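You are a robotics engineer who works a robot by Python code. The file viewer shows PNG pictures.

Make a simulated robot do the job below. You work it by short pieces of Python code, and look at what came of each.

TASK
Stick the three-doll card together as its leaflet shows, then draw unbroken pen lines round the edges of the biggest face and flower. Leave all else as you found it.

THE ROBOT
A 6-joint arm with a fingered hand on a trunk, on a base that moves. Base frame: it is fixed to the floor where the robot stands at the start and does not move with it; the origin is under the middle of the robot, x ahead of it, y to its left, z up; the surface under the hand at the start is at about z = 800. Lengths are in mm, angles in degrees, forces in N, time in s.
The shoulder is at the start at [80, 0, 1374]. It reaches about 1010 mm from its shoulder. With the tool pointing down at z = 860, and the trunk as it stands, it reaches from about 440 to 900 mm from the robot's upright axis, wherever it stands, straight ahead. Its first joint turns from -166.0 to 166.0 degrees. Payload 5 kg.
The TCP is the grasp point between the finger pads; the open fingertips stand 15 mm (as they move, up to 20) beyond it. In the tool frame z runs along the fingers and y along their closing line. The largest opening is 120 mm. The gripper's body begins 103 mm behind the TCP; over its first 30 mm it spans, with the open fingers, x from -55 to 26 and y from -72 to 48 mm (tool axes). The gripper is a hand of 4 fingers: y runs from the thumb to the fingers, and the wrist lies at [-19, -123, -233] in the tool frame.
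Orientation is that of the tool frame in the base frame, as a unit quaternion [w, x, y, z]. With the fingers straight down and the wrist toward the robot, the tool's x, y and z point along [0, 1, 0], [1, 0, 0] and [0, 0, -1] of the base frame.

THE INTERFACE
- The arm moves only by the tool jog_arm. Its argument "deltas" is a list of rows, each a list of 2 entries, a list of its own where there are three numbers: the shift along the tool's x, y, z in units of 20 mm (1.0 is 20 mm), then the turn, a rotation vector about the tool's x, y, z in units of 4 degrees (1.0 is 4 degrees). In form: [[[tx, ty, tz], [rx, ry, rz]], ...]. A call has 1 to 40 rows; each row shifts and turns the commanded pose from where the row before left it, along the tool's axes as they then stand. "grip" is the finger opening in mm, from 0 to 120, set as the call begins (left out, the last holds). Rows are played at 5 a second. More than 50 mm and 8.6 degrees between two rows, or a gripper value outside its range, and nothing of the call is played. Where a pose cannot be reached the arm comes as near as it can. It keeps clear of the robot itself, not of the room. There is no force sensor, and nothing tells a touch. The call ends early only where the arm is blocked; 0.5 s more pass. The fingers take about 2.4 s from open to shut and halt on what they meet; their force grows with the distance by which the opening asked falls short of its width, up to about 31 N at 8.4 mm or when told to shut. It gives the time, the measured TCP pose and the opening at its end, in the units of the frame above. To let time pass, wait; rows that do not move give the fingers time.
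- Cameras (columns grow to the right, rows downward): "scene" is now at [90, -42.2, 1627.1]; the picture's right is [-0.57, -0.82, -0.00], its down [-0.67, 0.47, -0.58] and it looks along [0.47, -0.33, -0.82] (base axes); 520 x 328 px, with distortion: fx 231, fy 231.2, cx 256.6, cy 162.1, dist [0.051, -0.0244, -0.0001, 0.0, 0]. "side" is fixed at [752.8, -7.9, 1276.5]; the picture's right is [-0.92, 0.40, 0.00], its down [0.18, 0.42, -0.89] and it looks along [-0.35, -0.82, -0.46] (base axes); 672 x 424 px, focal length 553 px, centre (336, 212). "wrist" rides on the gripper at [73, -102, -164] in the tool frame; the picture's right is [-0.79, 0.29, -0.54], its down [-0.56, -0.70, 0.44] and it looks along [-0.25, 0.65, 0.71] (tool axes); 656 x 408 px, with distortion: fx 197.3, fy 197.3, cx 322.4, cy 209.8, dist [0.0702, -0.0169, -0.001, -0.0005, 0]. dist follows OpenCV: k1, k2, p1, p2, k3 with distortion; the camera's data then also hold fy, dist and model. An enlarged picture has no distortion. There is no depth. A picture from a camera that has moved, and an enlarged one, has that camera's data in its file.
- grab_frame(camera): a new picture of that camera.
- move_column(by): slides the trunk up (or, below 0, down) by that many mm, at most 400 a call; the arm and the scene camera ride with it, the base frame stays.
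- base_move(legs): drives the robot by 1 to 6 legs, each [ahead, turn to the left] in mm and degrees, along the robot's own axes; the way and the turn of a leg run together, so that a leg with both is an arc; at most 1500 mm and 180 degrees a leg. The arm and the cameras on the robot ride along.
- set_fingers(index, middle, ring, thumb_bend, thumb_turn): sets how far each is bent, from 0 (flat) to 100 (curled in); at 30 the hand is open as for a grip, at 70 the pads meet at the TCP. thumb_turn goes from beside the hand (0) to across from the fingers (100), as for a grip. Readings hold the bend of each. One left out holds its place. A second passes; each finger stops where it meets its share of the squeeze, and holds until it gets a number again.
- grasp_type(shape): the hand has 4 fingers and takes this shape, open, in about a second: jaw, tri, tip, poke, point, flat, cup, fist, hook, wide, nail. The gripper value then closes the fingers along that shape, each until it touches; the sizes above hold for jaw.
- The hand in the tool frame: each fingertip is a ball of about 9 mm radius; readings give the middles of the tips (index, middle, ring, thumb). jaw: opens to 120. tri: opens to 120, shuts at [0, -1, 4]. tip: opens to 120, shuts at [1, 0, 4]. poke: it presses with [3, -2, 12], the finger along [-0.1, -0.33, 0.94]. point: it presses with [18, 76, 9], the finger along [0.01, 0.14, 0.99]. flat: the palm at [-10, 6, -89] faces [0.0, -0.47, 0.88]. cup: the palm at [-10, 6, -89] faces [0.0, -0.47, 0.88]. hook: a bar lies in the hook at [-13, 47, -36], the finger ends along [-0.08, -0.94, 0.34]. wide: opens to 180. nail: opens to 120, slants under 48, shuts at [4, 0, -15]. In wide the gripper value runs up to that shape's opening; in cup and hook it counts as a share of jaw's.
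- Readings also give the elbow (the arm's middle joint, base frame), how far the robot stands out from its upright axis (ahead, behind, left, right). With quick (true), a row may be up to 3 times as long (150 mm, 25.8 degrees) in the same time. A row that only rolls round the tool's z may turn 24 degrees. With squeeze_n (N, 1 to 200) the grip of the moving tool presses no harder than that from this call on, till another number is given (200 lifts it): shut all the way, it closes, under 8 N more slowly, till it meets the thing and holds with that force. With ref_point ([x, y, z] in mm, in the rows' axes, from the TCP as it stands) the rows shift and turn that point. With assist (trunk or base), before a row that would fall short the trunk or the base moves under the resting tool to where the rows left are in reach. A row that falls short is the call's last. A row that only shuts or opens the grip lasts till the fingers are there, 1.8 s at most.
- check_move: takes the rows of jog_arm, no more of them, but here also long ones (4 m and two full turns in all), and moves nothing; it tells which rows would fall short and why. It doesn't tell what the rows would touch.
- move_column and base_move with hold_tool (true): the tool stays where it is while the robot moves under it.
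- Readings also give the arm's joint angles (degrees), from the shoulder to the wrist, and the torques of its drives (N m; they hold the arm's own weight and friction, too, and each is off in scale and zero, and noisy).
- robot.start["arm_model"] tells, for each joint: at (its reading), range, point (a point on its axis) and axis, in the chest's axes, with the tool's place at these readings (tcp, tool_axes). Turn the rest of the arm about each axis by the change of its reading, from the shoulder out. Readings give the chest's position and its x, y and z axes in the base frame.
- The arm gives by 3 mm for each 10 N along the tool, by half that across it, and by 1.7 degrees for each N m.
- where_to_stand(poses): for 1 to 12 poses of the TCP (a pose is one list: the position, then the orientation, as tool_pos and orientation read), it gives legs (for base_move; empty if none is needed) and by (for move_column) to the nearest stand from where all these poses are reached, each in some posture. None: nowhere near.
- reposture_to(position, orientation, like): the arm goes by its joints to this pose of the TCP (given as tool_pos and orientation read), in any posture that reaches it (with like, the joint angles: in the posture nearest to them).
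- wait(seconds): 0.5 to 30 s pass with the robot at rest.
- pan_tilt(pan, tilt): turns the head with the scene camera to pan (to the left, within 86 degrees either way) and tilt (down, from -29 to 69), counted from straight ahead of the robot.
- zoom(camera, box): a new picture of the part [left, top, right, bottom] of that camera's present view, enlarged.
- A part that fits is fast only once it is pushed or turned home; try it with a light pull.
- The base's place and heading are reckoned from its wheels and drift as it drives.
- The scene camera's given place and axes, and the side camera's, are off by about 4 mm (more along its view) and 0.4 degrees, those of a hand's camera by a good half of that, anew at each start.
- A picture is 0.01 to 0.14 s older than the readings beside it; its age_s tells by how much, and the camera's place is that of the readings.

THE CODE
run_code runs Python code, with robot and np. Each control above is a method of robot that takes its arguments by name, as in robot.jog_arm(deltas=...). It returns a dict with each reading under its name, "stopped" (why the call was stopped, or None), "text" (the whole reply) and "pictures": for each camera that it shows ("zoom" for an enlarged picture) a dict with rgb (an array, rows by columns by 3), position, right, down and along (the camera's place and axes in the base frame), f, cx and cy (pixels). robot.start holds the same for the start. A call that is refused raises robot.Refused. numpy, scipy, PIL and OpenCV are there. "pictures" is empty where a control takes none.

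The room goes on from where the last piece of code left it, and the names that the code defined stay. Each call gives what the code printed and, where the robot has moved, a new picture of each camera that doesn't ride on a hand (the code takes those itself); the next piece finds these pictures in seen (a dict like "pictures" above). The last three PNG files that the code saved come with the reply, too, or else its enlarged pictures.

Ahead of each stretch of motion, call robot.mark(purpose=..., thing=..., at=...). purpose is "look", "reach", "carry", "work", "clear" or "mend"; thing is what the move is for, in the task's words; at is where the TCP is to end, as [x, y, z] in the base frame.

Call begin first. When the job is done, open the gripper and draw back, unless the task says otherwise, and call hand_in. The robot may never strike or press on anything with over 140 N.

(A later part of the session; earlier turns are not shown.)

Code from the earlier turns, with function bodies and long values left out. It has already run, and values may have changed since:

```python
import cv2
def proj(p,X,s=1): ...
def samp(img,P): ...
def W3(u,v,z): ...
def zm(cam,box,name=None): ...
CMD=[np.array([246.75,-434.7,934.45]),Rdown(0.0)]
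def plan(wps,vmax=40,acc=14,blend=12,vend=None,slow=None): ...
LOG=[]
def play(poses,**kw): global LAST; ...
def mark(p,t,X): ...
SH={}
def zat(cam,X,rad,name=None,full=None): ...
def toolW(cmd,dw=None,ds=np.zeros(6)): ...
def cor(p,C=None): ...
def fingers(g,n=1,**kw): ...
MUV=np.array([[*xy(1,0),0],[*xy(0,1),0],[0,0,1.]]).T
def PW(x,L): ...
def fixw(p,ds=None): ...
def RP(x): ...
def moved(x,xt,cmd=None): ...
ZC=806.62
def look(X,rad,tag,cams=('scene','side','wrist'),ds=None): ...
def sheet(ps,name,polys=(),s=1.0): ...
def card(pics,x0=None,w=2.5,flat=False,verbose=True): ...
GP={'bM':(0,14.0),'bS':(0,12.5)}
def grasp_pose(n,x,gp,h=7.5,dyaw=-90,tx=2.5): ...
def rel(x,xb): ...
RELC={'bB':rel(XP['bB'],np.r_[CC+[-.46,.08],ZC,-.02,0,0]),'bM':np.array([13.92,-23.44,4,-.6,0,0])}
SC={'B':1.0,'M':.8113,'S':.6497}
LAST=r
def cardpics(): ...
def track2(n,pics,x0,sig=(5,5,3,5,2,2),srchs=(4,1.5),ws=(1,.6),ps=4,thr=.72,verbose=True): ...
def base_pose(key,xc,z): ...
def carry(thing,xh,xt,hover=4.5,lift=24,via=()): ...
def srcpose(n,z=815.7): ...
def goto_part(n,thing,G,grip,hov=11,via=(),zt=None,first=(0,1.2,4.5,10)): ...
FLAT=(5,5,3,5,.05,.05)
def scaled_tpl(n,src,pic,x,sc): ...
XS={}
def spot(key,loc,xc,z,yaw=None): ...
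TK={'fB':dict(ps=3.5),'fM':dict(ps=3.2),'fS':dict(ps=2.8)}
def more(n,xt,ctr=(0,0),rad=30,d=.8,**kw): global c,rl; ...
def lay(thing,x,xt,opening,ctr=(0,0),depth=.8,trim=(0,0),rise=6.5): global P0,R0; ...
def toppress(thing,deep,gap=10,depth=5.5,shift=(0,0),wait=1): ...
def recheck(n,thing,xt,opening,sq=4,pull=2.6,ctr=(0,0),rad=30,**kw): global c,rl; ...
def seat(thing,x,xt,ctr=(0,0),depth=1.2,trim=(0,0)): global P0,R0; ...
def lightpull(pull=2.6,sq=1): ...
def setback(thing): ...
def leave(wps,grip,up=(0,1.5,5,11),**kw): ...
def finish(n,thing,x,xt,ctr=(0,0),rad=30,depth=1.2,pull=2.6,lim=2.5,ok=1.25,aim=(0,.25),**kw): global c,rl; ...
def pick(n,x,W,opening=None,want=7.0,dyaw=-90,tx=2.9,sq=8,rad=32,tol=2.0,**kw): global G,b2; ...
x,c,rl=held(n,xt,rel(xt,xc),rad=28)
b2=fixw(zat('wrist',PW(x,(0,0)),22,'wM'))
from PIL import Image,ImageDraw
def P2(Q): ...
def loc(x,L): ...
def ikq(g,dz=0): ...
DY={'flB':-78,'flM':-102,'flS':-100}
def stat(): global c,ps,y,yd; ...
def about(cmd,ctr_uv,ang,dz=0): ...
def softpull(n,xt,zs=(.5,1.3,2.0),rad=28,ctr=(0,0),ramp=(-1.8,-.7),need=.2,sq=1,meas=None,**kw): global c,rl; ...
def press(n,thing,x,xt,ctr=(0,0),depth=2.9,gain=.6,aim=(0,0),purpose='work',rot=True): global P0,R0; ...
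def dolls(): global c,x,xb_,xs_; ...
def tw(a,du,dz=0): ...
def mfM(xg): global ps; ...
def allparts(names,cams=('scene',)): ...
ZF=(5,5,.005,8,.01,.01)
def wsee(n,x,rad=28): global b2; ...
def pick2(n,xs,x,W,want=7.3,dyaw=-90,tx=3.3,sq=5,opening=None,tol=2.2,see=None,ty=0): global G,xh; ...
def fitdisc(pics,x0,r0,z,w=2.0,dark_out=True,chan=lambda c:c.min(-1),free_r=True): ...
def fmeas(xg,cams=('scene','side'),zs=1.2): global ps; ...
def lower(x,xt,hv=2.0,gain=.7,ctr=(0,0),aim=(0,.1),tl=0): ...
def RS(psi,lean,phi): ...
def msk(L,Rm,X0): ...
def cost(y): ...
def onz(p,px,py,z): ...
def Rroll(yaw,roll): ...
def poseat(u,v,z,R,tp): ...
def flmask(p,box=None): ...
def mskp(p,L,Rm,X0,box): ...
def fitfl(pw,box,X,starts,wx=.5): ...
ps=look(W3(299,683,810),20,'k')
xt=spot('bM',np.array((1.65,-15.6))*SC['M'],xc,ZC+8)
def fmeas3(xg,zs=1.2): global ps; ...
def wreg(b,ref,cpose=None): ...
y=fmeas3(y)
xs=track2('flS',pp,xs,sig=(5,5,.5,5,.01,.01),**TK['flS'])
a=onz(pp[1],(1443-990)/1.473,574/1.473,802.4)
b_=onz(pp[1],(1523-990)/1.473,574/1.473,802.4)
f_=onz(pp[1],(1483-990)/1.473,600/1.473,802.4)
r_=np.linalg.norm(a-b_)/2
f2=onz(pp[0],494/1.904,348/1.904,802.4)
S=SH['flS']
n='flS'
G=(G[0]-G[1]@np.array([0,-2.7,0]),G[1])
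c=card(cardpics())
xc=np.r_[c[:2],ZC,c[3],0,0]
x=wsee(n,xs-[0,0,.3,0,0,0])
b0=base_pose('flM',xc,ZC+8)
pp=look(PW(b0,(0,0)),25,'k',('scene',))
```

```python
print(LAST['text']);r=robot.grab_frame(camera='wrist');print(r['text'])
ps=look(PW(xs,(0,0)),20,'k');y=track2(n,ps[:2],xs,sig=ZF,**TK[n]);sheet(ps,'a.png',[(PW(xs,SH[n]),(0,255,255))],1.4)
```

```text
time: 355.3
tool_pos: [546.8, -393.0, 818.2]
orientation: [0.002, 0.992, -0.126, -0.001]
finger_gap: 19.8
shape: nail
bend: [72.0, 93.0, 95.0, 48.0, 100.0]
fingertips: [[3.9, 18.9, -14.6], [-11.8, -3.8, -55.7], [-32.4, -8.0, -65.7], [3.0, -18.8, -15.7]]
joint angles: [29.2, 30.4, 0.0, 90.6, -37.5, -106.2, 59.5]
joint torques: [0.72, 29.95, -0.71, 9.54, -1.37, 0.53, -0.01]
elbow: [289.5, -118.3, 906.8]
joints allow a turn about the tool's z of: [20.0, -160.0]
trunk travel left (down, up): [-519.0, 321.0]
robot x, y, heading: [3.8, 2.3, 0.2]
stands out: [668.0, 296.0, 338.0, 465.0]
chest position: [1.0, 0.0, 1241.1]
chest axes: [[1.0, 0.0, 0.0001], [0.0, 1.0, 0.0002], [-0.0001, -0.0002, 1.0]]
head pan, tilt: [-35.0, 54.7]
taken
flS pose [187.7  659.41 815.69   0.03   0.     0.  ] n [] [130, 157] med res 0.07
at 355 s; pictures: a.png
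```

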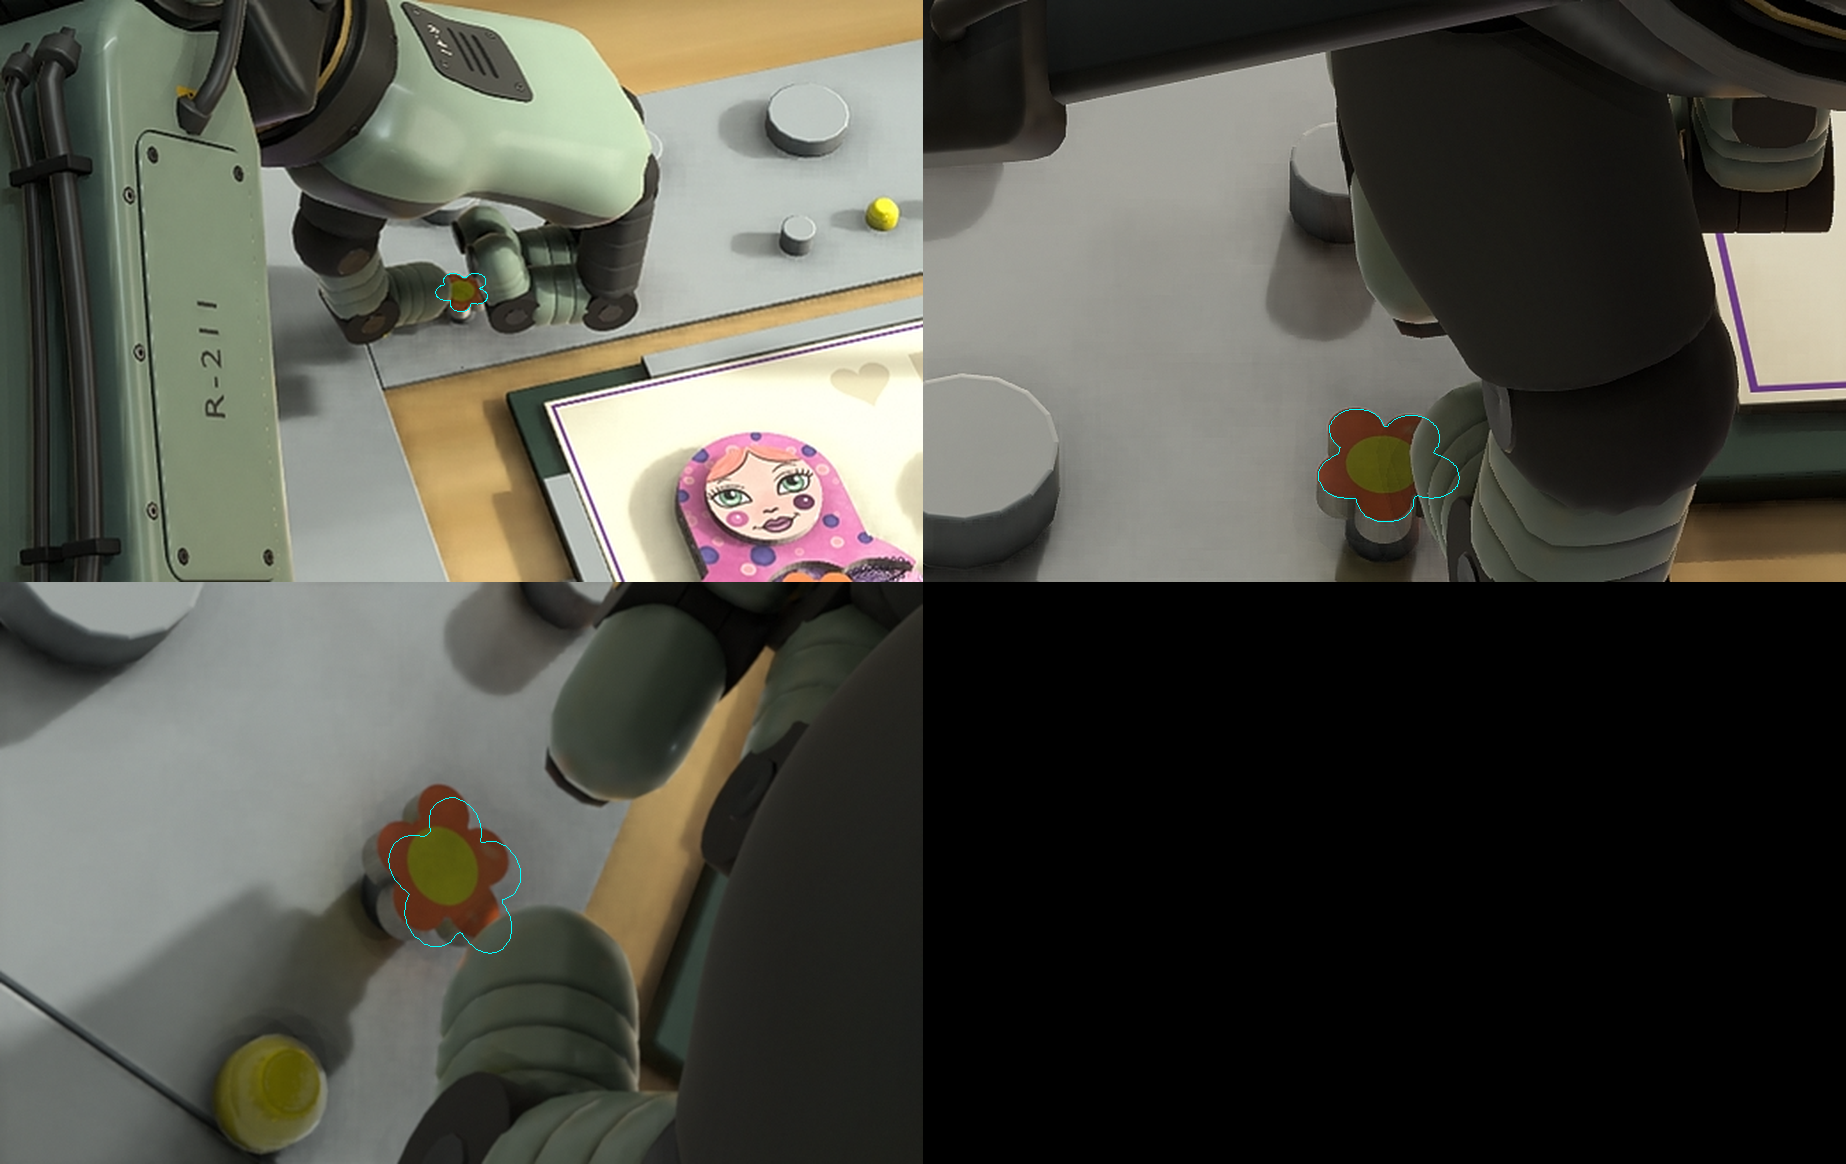

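```python
print(track2(n,[b2],x,sig=FLAT,**TK[n])-xs)
def at_grasp(n,xg,want,dyaw,tx,ty):
    G=grasp_pose(n,xg,GP[n],h=15-want,dyaw=dyaw,tx=tx);return (G[0]-G[1]@np.array([0,ty,0]),G[1])
def intool(n,x):T=toolW(CMD);return T[1].T@(PW(x,GP[n])-T[0])
xg=xs.copy();xg[:2]+=.5*(x[:2]-xs[:2]);G=at_grasp(n,xg,7.6,DY[n],11.0,-2.7)
play(plan([(G[0]+[0,0,4],G[1]),G],vmax=5,acc=3,blend=2)+[G])
x=wsee(n,xg);print(intool(n,x));xz=track2(n,[b2],x,sig=FLAT,**TK[n]);print(intool(n,xz))
ps=look(PW(xs,(0,0)),20,'k',('side',));sheet([b2]+ps,'a.png',[(PW(x,SH[n]),(0,255,255))],1.5)
```

```text
flS pose [189.74 660.87 813.4   -0.13   0.     0.  ] n [] [226] med res 0.03
[ 2.12  1.44 -2.3  -0.2   0.    0.  ]
t 356.3 stop None uvz [192.13 649.5 ] 808.2 yaw -84.95 err uvz [-0.44  1.04] -0.77 rot [0.14 0.26 0.36] gap 19.8 tips [3.9, 18.9, -14.6] [3.0, -18.8, -15.7] chest 1241.1 j6 -104.8
flS pose [187.5  660.42 815.7   -0.15   0.     0.  ] n [] [208] med res 0.04
[11.01 -3.23 -7.6 ]
flS pose [188.16 660.11 814.74  -0.19   0.     0.  ] n [] [209] med res 0.03
[10.64 -2.59 -6.64]
at 356 s; pictures: scene, side, a.png
```

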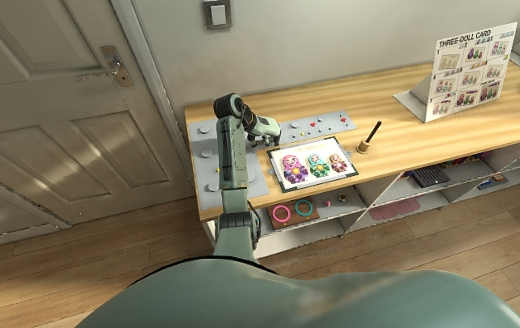

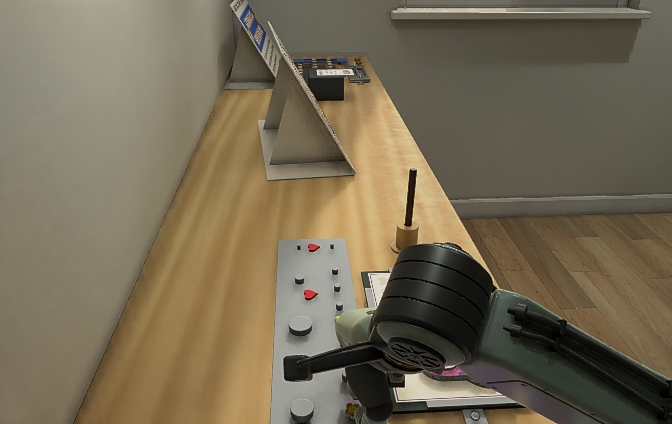

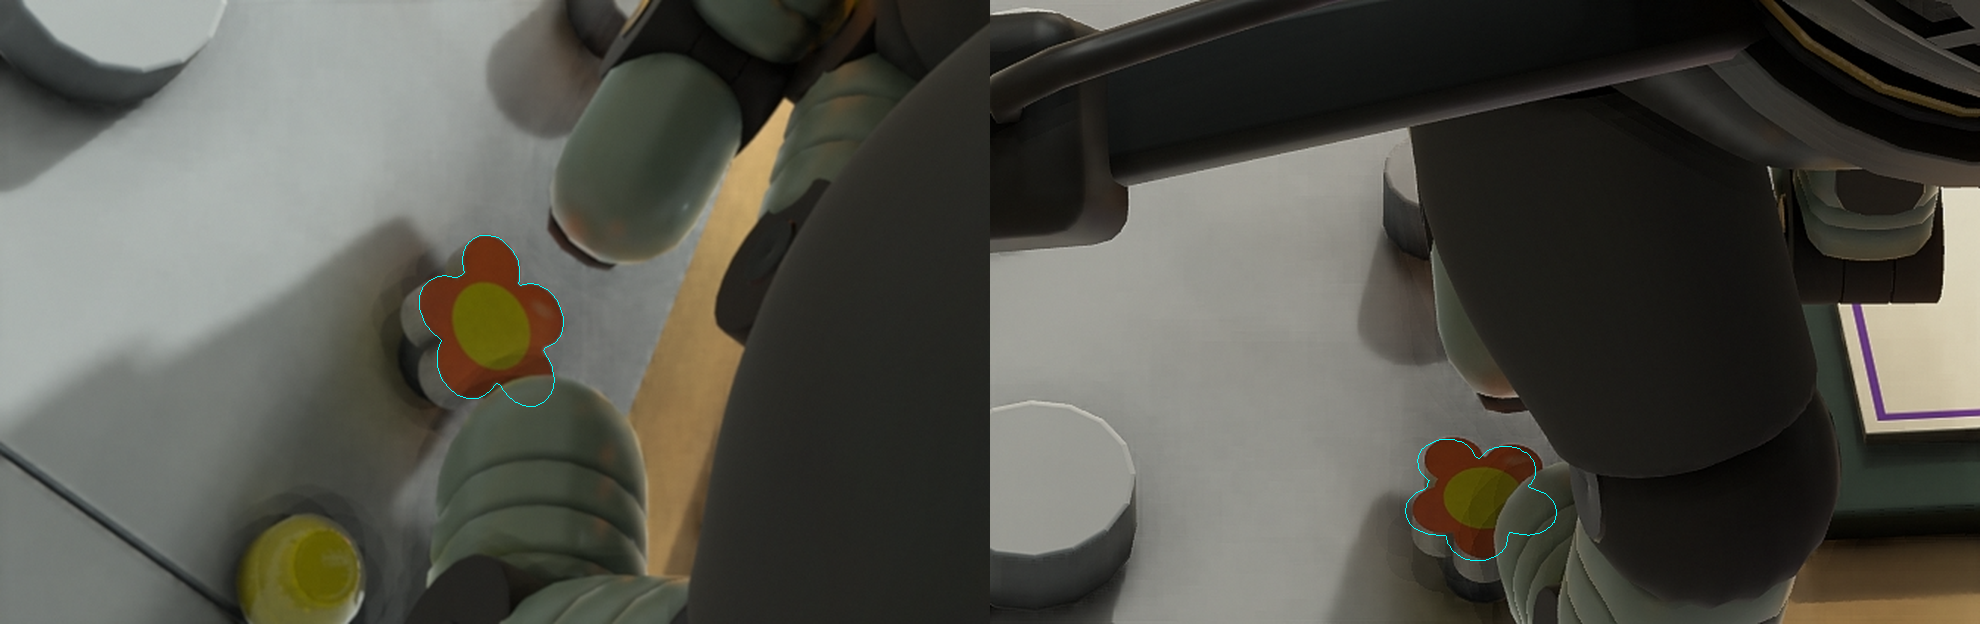

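```python
r=fingers(0,squeeze_n=4)
xh=wsee(n,x);print(intool(n,xh),xh-x)
ps=look(PW(xs,(0,0)),20,'k',('side',));sheet([b2]+ps,'a.png',[(PW(xh,SH[n]),(0,255,255))],1.5)
```

```text
t 357.6 stop None uvz [192.13 649.5 ] 808.6 yaw -84.95 err uvz [-0.44  1.04] -0.37 rot [0.12 0.14 0.36] gap 5.7 tips [4.3, 11.2, -14.4] [2.8, -14.6, -17.6] chest 1241.1 j6 -104.8
flS pose [187.86 661.45 815.69   1.08   0.     0.  ] n [] [137] med res 0.07
[12.01 -2.79 -7.6 ] [ 0.36  1.03 -0.    1.23  0.    0.  ]
at 358 s; pictures: scene, side, a.png
```

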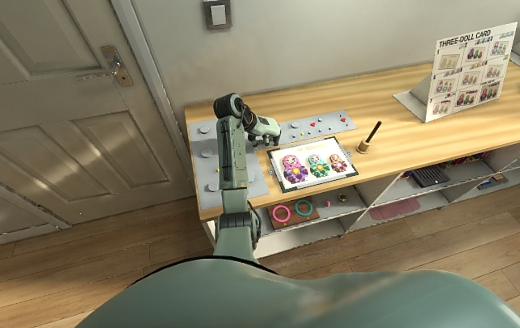

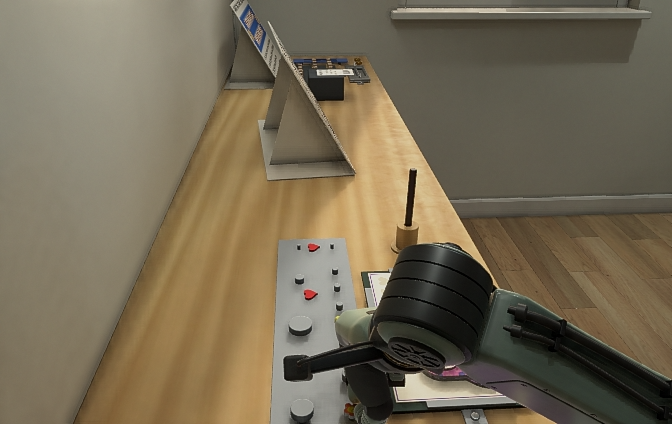

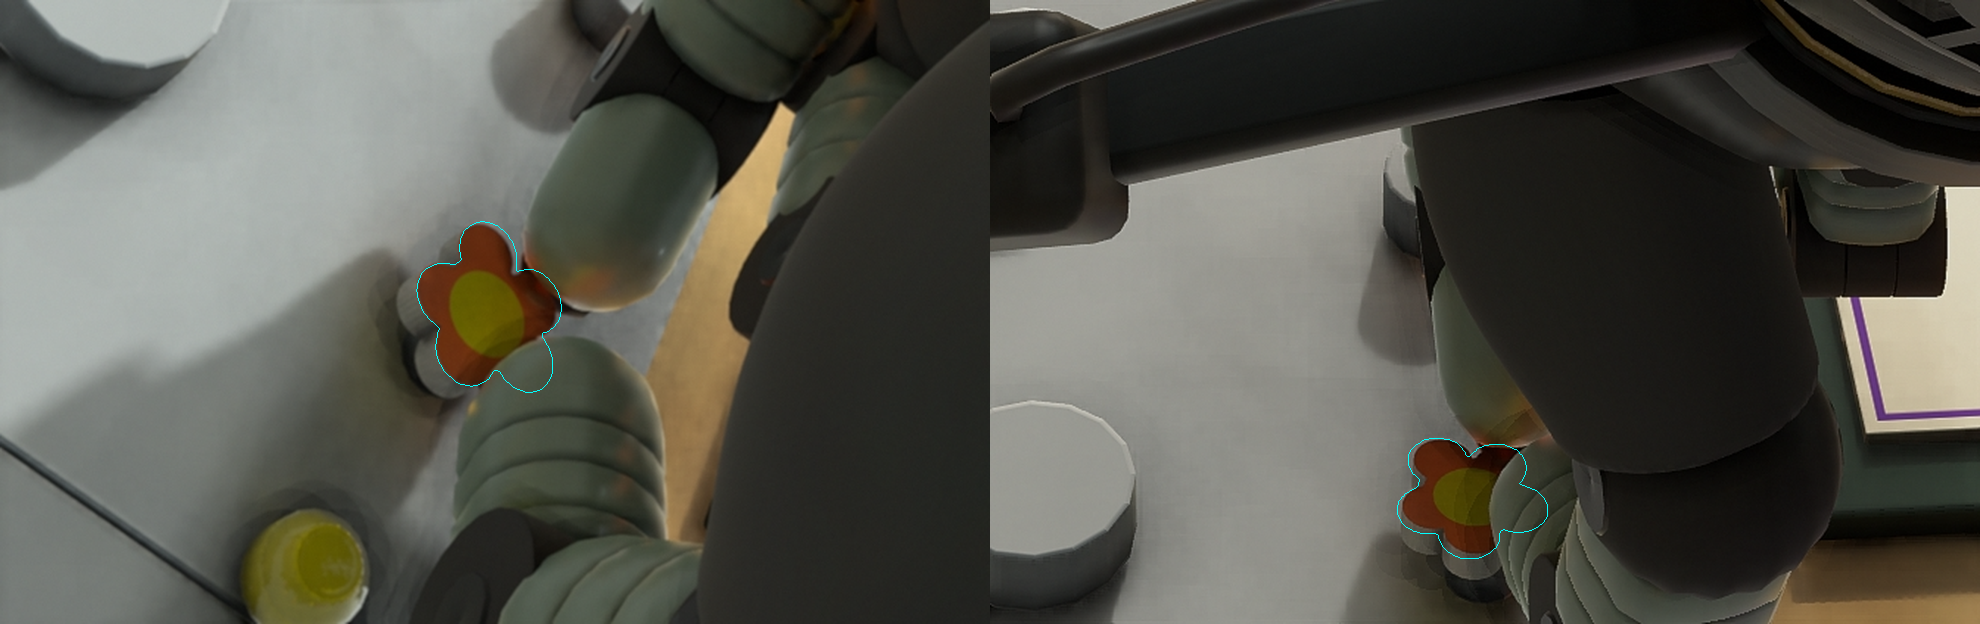

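```python
print(track2(n,[b2]+ps,xh,sig=(5,5,3,8,8,8),**TK[n]))
xt=spot('bS',np.array((1.45,-15.55))*SC['S'],xc,ZC+8);print(xt)
carry('small flower',xh,xt,hover=5.5,lift=24)
x=fmeas3(xt+[0,0,5.5,0,0,0]);x=track2(n,ps,x,sig=(5,5,3,8,8,8),**TK[n]);print(x-xt);sheet(ps,'a.png',[(PW(x,SH[n]),(0,255,255))],1.4)
```

```text
flS pose [187.62 661.57 815.66   0.54   1.77   3.83] n [] [182, 68] med res 0.04
[187.62 661.57 815.66   0.54   1.77   3.83]
[421.35 484.07 814.62  -0.     0.     0.  ]
t 361.0 stop None uvz [424.11 473.27] 814.6 yaw -86.21 err uvz [-0.79  1.76] 0.93 rot [0.01 0.16 0.18] gap 5.6 tips [4.3, 11.2, -14.4] [2.8, -14.6, -17.6] chest 1241.1 j6 -96.4
flS pose [419.23 485.34 822.72  -2.77   1.98   4.04] n [] [60, 164, 159] med res 0.1
   off [-2.12  1.27  8.1  -2.77  1.98  4.04] wrist shift [-1.51 -0.26 -0.  ]
flS pose [419.11 485.45 822.81  -1.66   2.83   4.01] n [] [40, 170, 172] med res 0.09
[-2.23  1.38  8.19 -1.66  2.83  4.01]
at 361 s; pictures: scene, side, a.png
```

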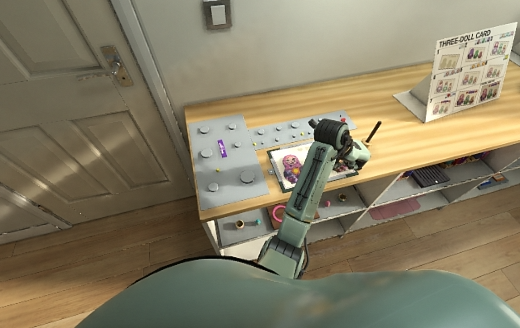

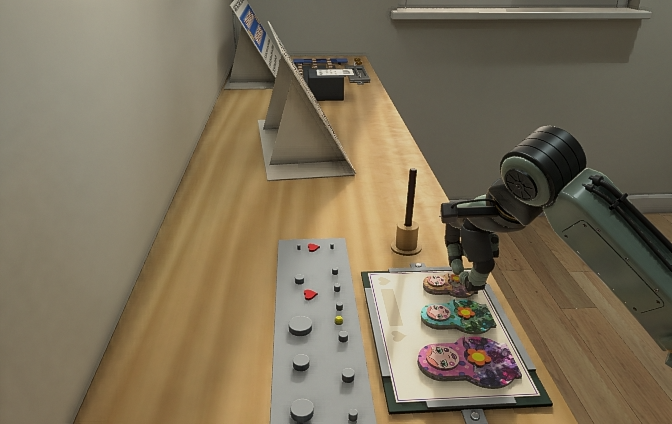

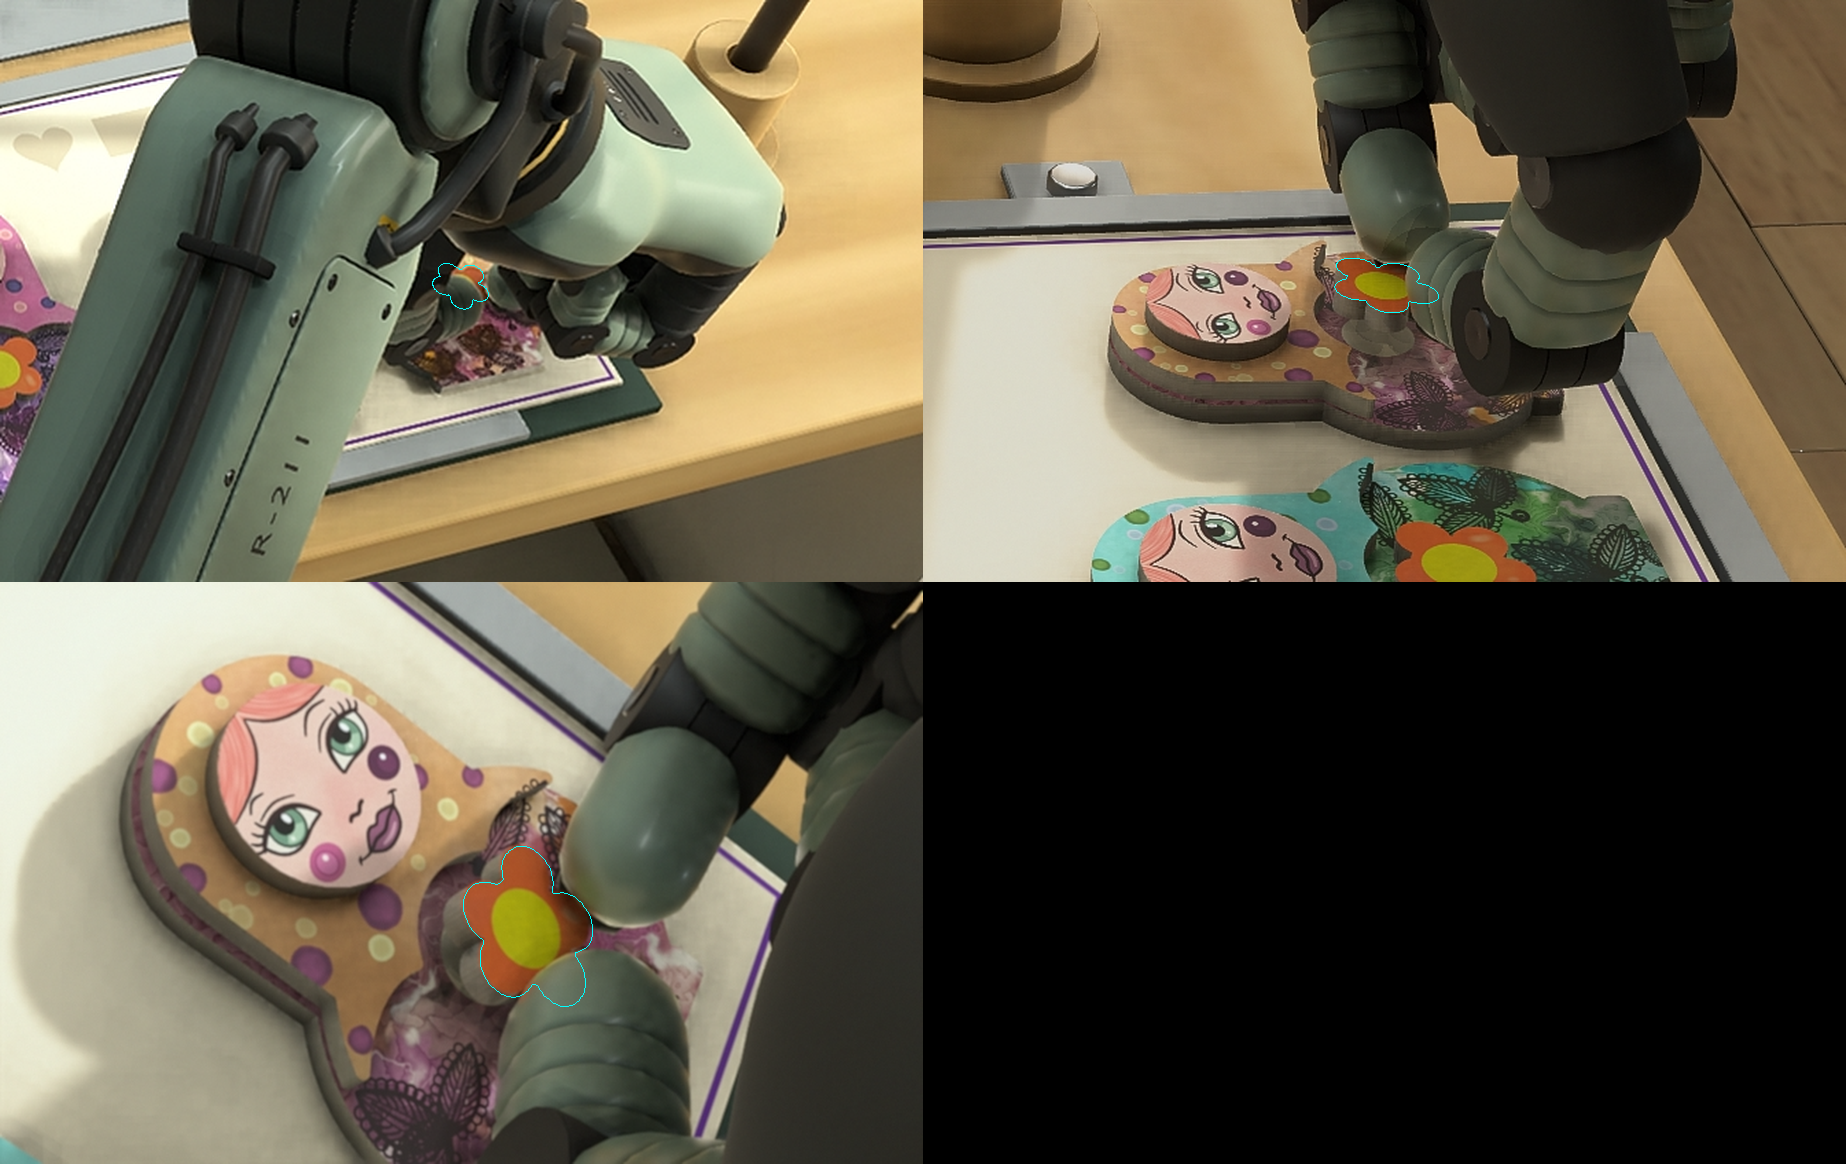

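```python
def fm4(xg):
    y=fmeas3(xg);y=track2(n,ps,y,sig=(5,5,3,8,4,4),**TK[n]);print('   off',y-xt);return y
y=x.copy();y[4:]*=.6;t=xt+[0,-.1,2.4,0,0,0];E=moved(y,t);pl=plan([E],vmax=2.6,acc=2.5);play(pl+[pl[-1]])
x=fm4(xt+[0,0,2.4,0,0,0]);sheet(ps,'a.png',[(PW(x,SH[n]),(0,255,255))],1.4)
```

```text
t 362.1 stop None uvz [426.74 473.03] 808.1 yaw -84.33 err uvz [-1.24  3.14] -0.38 rot [-0.14 -0.1   0.38] gap 5.6 tips [4.3, 11.2, -14.4] [2.8, -14.6, -17.6] chest 1241.1 j6 -93.6
flS pose [421.89 484.31 816.25   0.46   1.24   1.47] n [] [64, 161, 185] med res 0.1
   off [0.54 0.24 1.63 0.46 1.24 1.47] wrist shift [-1.37 -0.84 -0.  ]
flS pose [421.86 484.33 816.27   0.6    1.39   1.5 ] n [] [62, 161, 186] med res 0.09
   off [0.51 0.26 1.65 0.61 1.39 1.5 ]
at 362 s; pictures: scene, side, a.png
```

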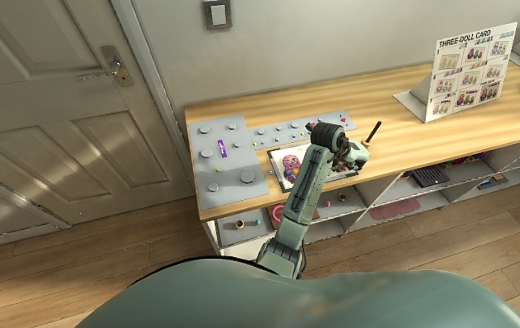

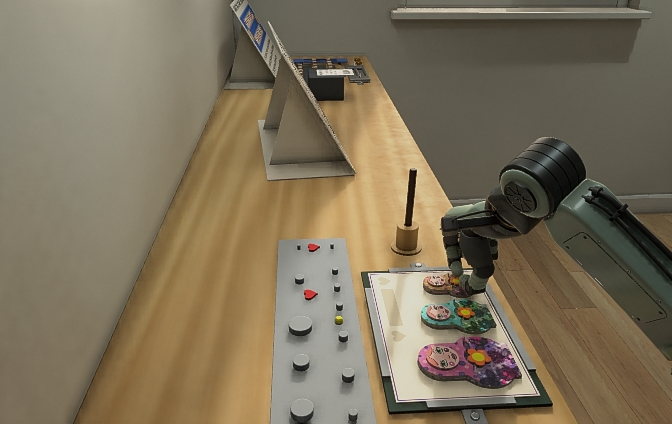

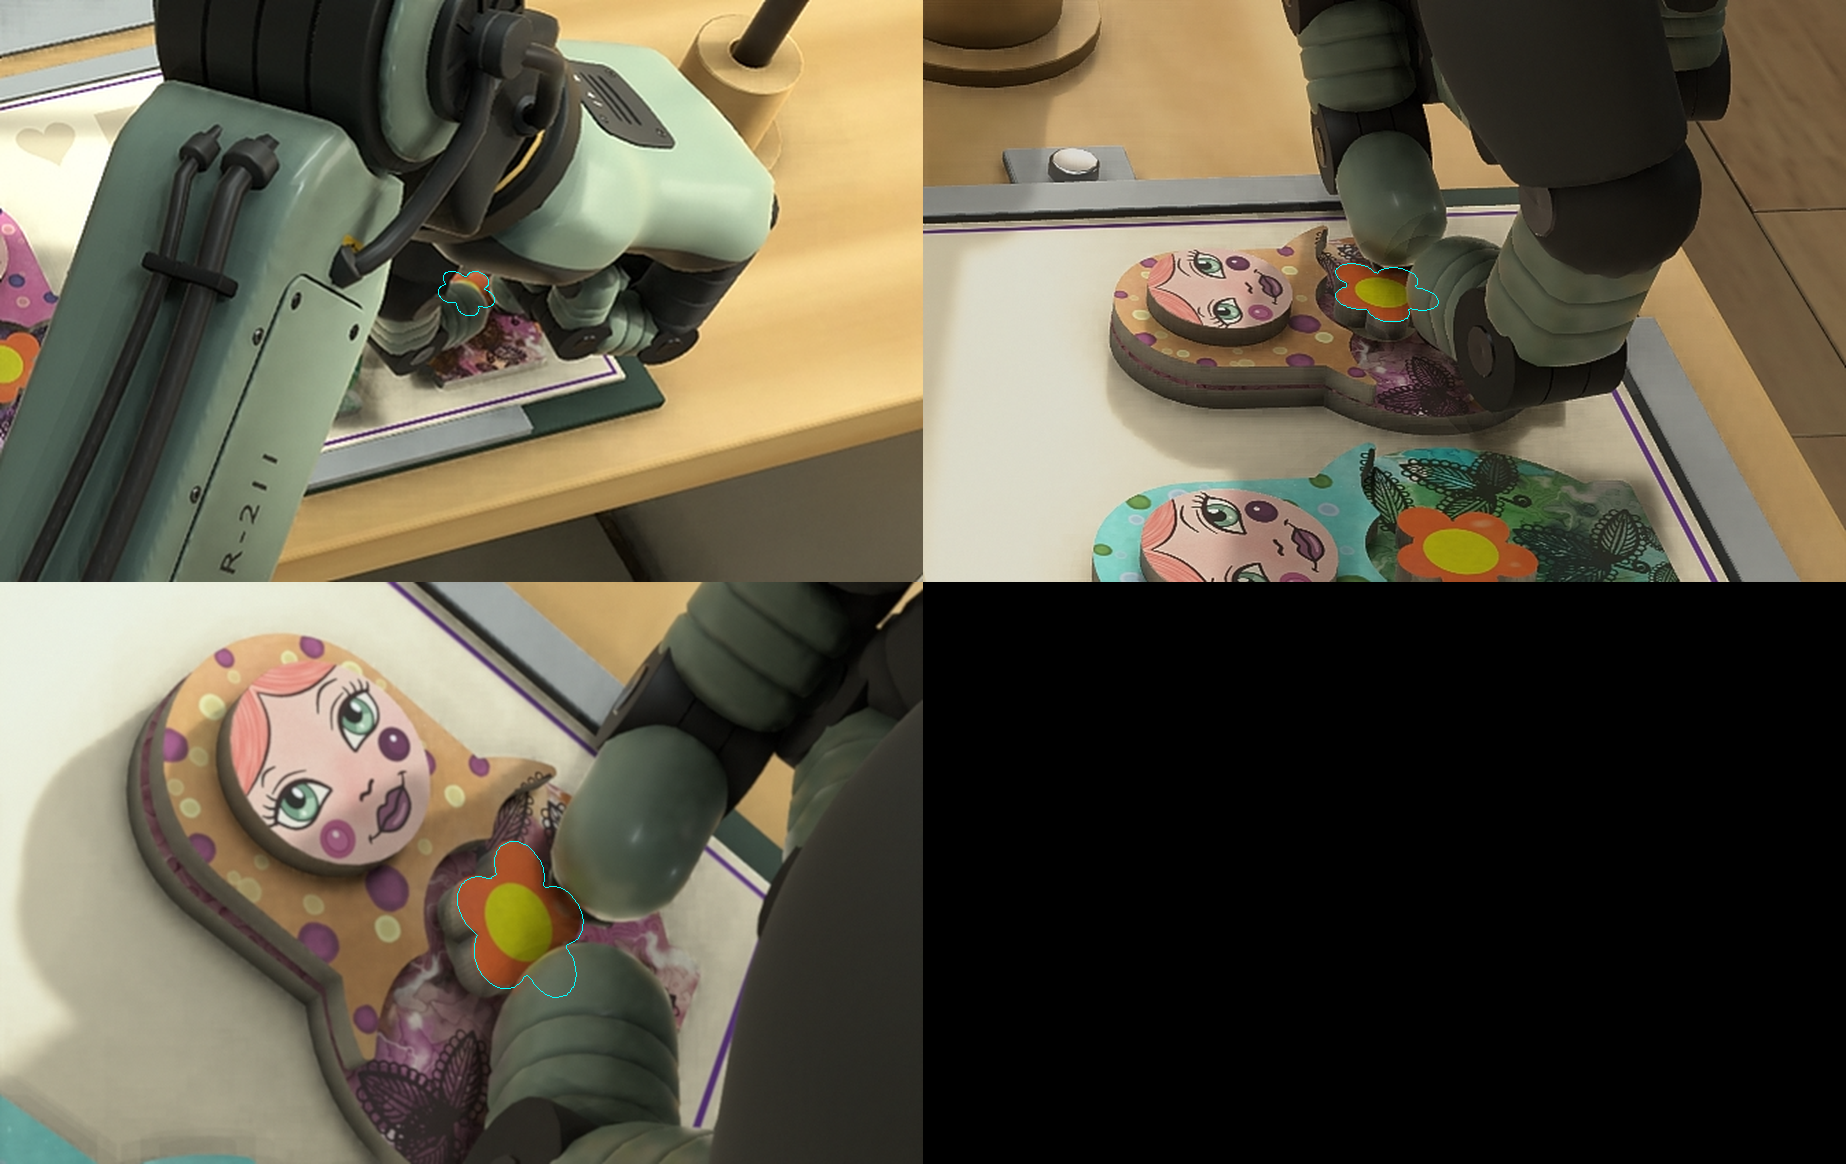

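```python
import inspect
r=press(n,'small flower',x,xt,depth=3.0,gain=.6)
x=fmeas3(xt+[0,0,.1,0,0,0]);print(x)
x=softpull(n,xt,zs=(.6,1.4,2.2),sq=2,need=.3,meas=fmeas3)
print(r['finger_gap'])
sheet(ps,'a.png',[],2)
```

```text
t 363.6 stop None uvz [426.82 472.21] 805.6 yaw -84.91 err uvz [-0.72  2.52] 1.77 rot [-0.38 -0.07  0.41] gap 6.1 tips [5.7, 11.1, -14.8] [2.8, -14.6, -17.6] chest 1241.7 j6 -93.3
[0.18, 22.61, -0.31, 7.18, -0.26, 0.45, -0.04]
flS pose [422.04 484.24 814.79  -0.33   0.05   0.31] n [] [92, 168, 90] med res 0.07
   off [ 0.69  0.17  0.17 -0.33  0.05  0.31] wrist shift [-4.1  -0.46 -0.  ]
[422.04 484.24 814.79  -0.33   0.05   0.31]
t 364.8 stop None uvz [426.82 472.21] 805.6 yaw -84.91 err uvz [-0.72  2.52] -1.83 rot [-0.14  0.01  0.4 ] gap 6.0 tips [5.7, 11.1, -14.8] [3.0, -15.6, -16.0] chest 1240.6 j6 -93.5
flS pose [421.88 484.47 815.02  -0.11  -0.08   0.11] n [] [70, 172, 182] med res 0.07
   off [ 0.53  0.41  0.4  -0.1  -0.08  0.11] wrist shift [-1.4  -1.18 -0.  ]
card d [ 0.35  0.52 -0.    0.02 -0.03  0.01] n [321, 224] res 0.06
   on card [ 88.62 -42.28   8.39  -0.13  -0.05   0.1 ] card lift here 0.01 part lift 0.4
t 365.3 stop None uvz [426.82 472.21] 806.1 yaw -84.91 err uvz [-0.72  2.52] -2.13 rot [-0.14  0.01  0.4 ] gap 5.7 tips [5.7, 11.1, -14.8] [3.0, -15.6, -16.0] chest 1240.6 j6 -93.6
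flS pose [421.98 484.4  815.27  -0.08  -0.03  -0.  ] n [] [73, 172, 184] med res 0.06
   off [ 0.63  0.33  0.65 -0.08 -0.03 -0.  ] wrist shift [-1.19 -1.26 -0.  ]
card d [ 0.35  0.5   0.17  0.02 -0.04 -0.08] n [322, 222] res 0.07
   on card [ 88.73 -42.33   8.32  -0.1    0.01   0.08] card lift here 0.33 part lift 0.65
6.1
at 365 s; pictures: scene, side
```

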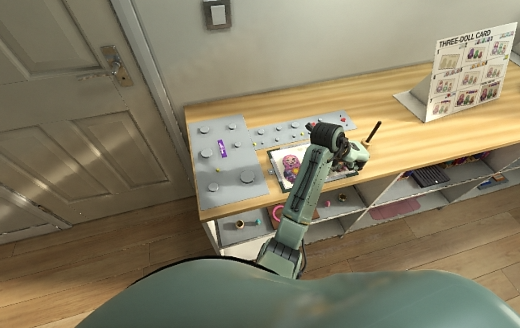

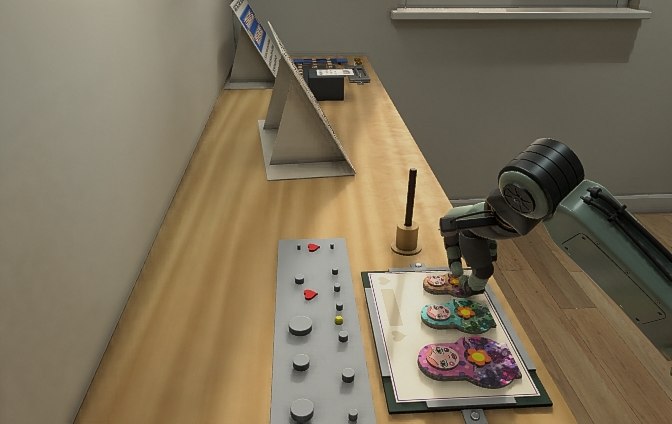

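```python
RELC['flS']=np.r_[rl[:2],8,rl[3],0,0];print(RELC['flS'])
a=[zat('side',W3(353,659,806),16),zat('scene',W3(353,659,806),16),zat('scene',W3(157,660,806),16),zat('scene',W3(0,577,806),16)]
sheet(a,'a.png',[],1)
```

```text
[ 88.73 -42.33   8.    -0.1    0.     0.  ]
at 365 s; pictures: a.png
```

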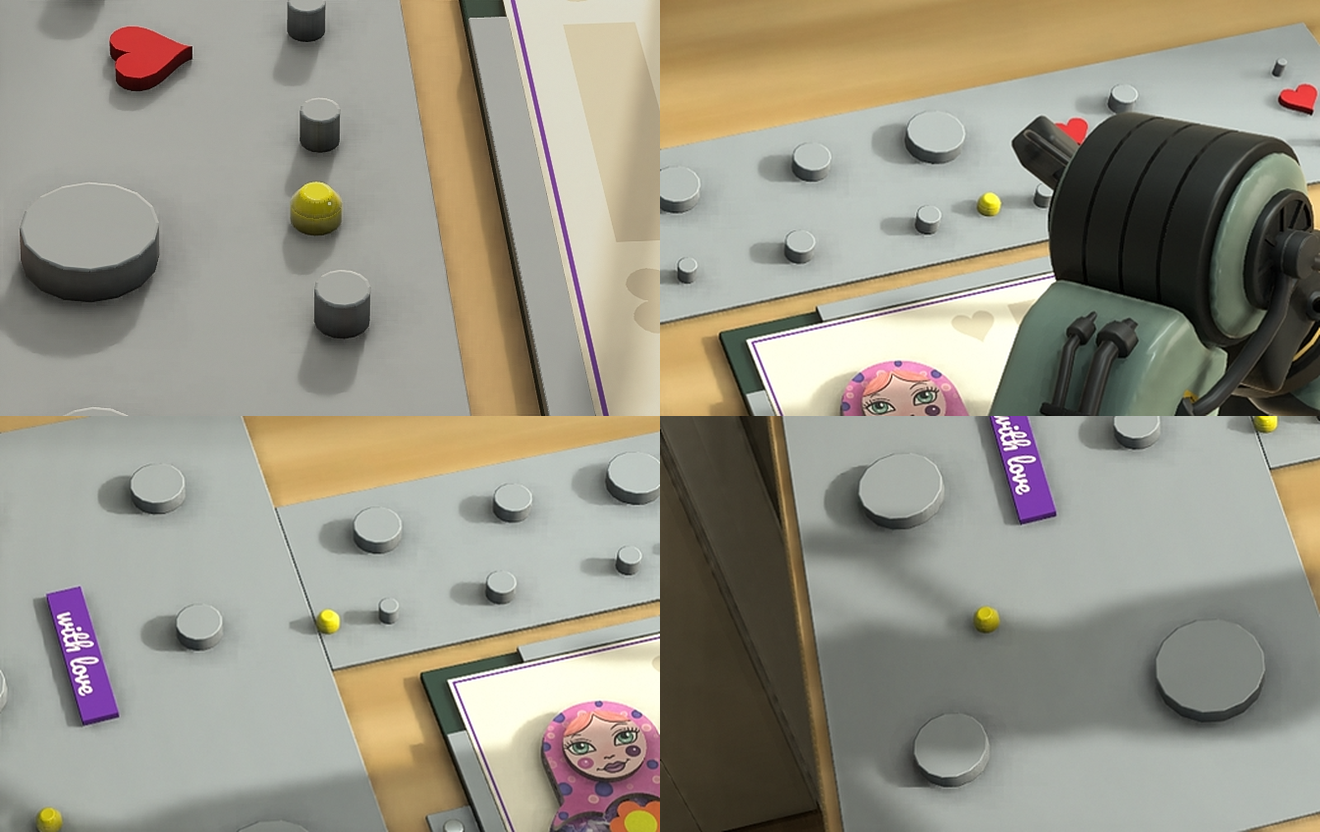

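```python
from scipy.spatial import ConvexHull
from scipy.ndimage import gaussian_filter1d as gf, gaussian_filter as gfl
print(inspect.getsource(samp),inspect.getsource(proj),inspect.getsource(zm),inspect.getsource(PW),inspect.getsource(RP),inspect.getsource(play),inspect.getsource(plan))
def crop(p,X,rad,size=400):
    c=proj(cor(p),np.array([X]))[0];k=rad*cor(p)['f']/np.linalg.norm(X-cor(p)['position'])
    return np.array(Image.fromarray(p['rgb']).transform((size,size),Image.EXTENT,(c[0]-k,c[1]-k,c[0]+k,c[1]+k),Image.BICUBIC)),c,k
ims=[crop(p,W3(*q,807),12)[0] for p,q in zip(a,[(353,659),(353,659),(157,660),(0,577)])]
Image.fromarray(np.hstack(ims)).save('a.png');print([p['rgb'].shape for p in a])
```

```text
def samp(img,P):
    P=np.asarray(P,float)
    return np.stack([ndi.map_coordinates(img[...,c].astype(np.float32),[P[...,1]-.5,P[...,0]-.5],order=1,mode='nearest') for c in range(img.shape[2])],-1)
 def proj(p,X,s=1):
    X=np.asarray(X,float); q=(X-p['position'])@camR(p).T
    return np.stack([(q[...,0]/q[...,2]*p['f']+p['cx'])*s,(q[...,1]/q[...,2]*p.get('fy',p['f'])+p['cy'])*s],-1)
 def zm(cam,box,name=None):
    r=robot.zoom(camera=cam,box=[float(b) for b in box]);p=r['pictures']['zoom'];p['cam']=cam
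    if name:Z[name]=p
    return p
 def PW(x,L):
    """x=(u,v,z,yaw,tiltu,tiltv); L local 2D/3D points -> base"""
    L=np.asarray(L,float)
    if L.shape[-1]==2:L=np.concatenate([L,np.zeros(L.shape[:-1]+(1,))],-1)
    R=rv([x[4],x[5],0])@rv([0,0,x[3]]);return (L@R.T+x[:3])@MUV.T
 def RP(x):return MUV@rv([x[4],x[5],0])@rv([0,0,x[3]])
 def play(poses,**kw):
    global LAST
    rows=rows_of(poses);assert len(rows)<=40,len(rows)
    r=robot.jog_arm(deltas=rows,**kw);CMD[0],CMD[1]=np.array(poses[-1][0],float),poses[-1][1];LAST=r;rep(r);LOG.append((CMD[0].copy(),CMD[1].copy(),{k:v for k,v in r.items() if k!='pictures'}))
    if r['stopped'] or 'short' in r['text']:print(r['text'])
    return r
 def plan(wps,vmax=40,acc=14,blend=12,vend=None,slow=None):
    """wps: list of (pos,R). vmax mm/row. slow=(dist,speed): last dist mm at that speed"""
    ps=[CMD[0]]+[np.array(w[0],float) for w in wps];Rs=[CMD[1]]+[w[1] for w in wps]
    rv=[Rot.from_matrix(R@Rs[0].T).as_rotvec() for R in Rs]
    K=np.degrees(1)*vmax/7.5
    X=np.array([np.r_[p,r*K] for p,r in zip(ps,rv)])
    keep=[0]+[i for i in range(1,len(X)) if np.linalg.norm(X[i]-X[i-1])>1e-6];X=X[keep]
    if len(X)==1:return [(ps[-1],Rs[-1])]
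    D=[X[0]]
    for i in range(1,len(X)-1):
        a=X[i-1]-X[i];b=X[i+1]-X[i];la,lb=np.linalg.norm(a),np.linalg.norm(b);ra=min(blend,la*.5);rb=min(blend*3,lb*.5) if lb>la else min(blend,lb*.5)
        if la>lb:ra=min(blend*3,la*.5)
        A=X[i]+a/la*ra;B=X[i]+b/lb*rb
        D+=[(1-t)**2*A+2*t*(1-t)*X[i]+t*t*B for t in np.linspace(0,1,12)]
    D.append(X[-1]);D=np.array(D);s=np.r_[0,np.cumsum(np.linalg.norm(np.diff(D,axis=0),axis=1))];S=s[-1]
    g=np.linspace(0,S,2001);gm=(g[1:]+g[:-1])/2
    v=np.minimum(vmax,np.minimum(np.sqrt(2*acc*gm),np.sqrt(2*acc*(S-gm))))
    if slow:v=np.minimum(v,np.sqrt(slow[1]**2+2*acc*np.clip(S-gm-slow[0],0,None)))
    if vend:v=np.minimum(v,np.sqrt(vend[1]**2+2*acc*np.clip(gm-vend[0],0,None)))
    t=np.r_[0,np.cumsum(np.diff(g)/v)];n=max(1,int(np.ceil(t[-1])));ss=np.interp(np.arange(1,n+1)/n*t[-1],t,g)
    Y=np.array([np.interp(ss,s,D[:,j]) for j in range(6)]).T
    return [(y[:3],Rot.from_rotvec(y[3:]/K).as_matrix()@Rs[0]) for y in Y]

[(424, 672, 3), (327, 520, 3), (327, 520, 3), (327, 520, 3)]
at 365 s; pictures: a.png
```

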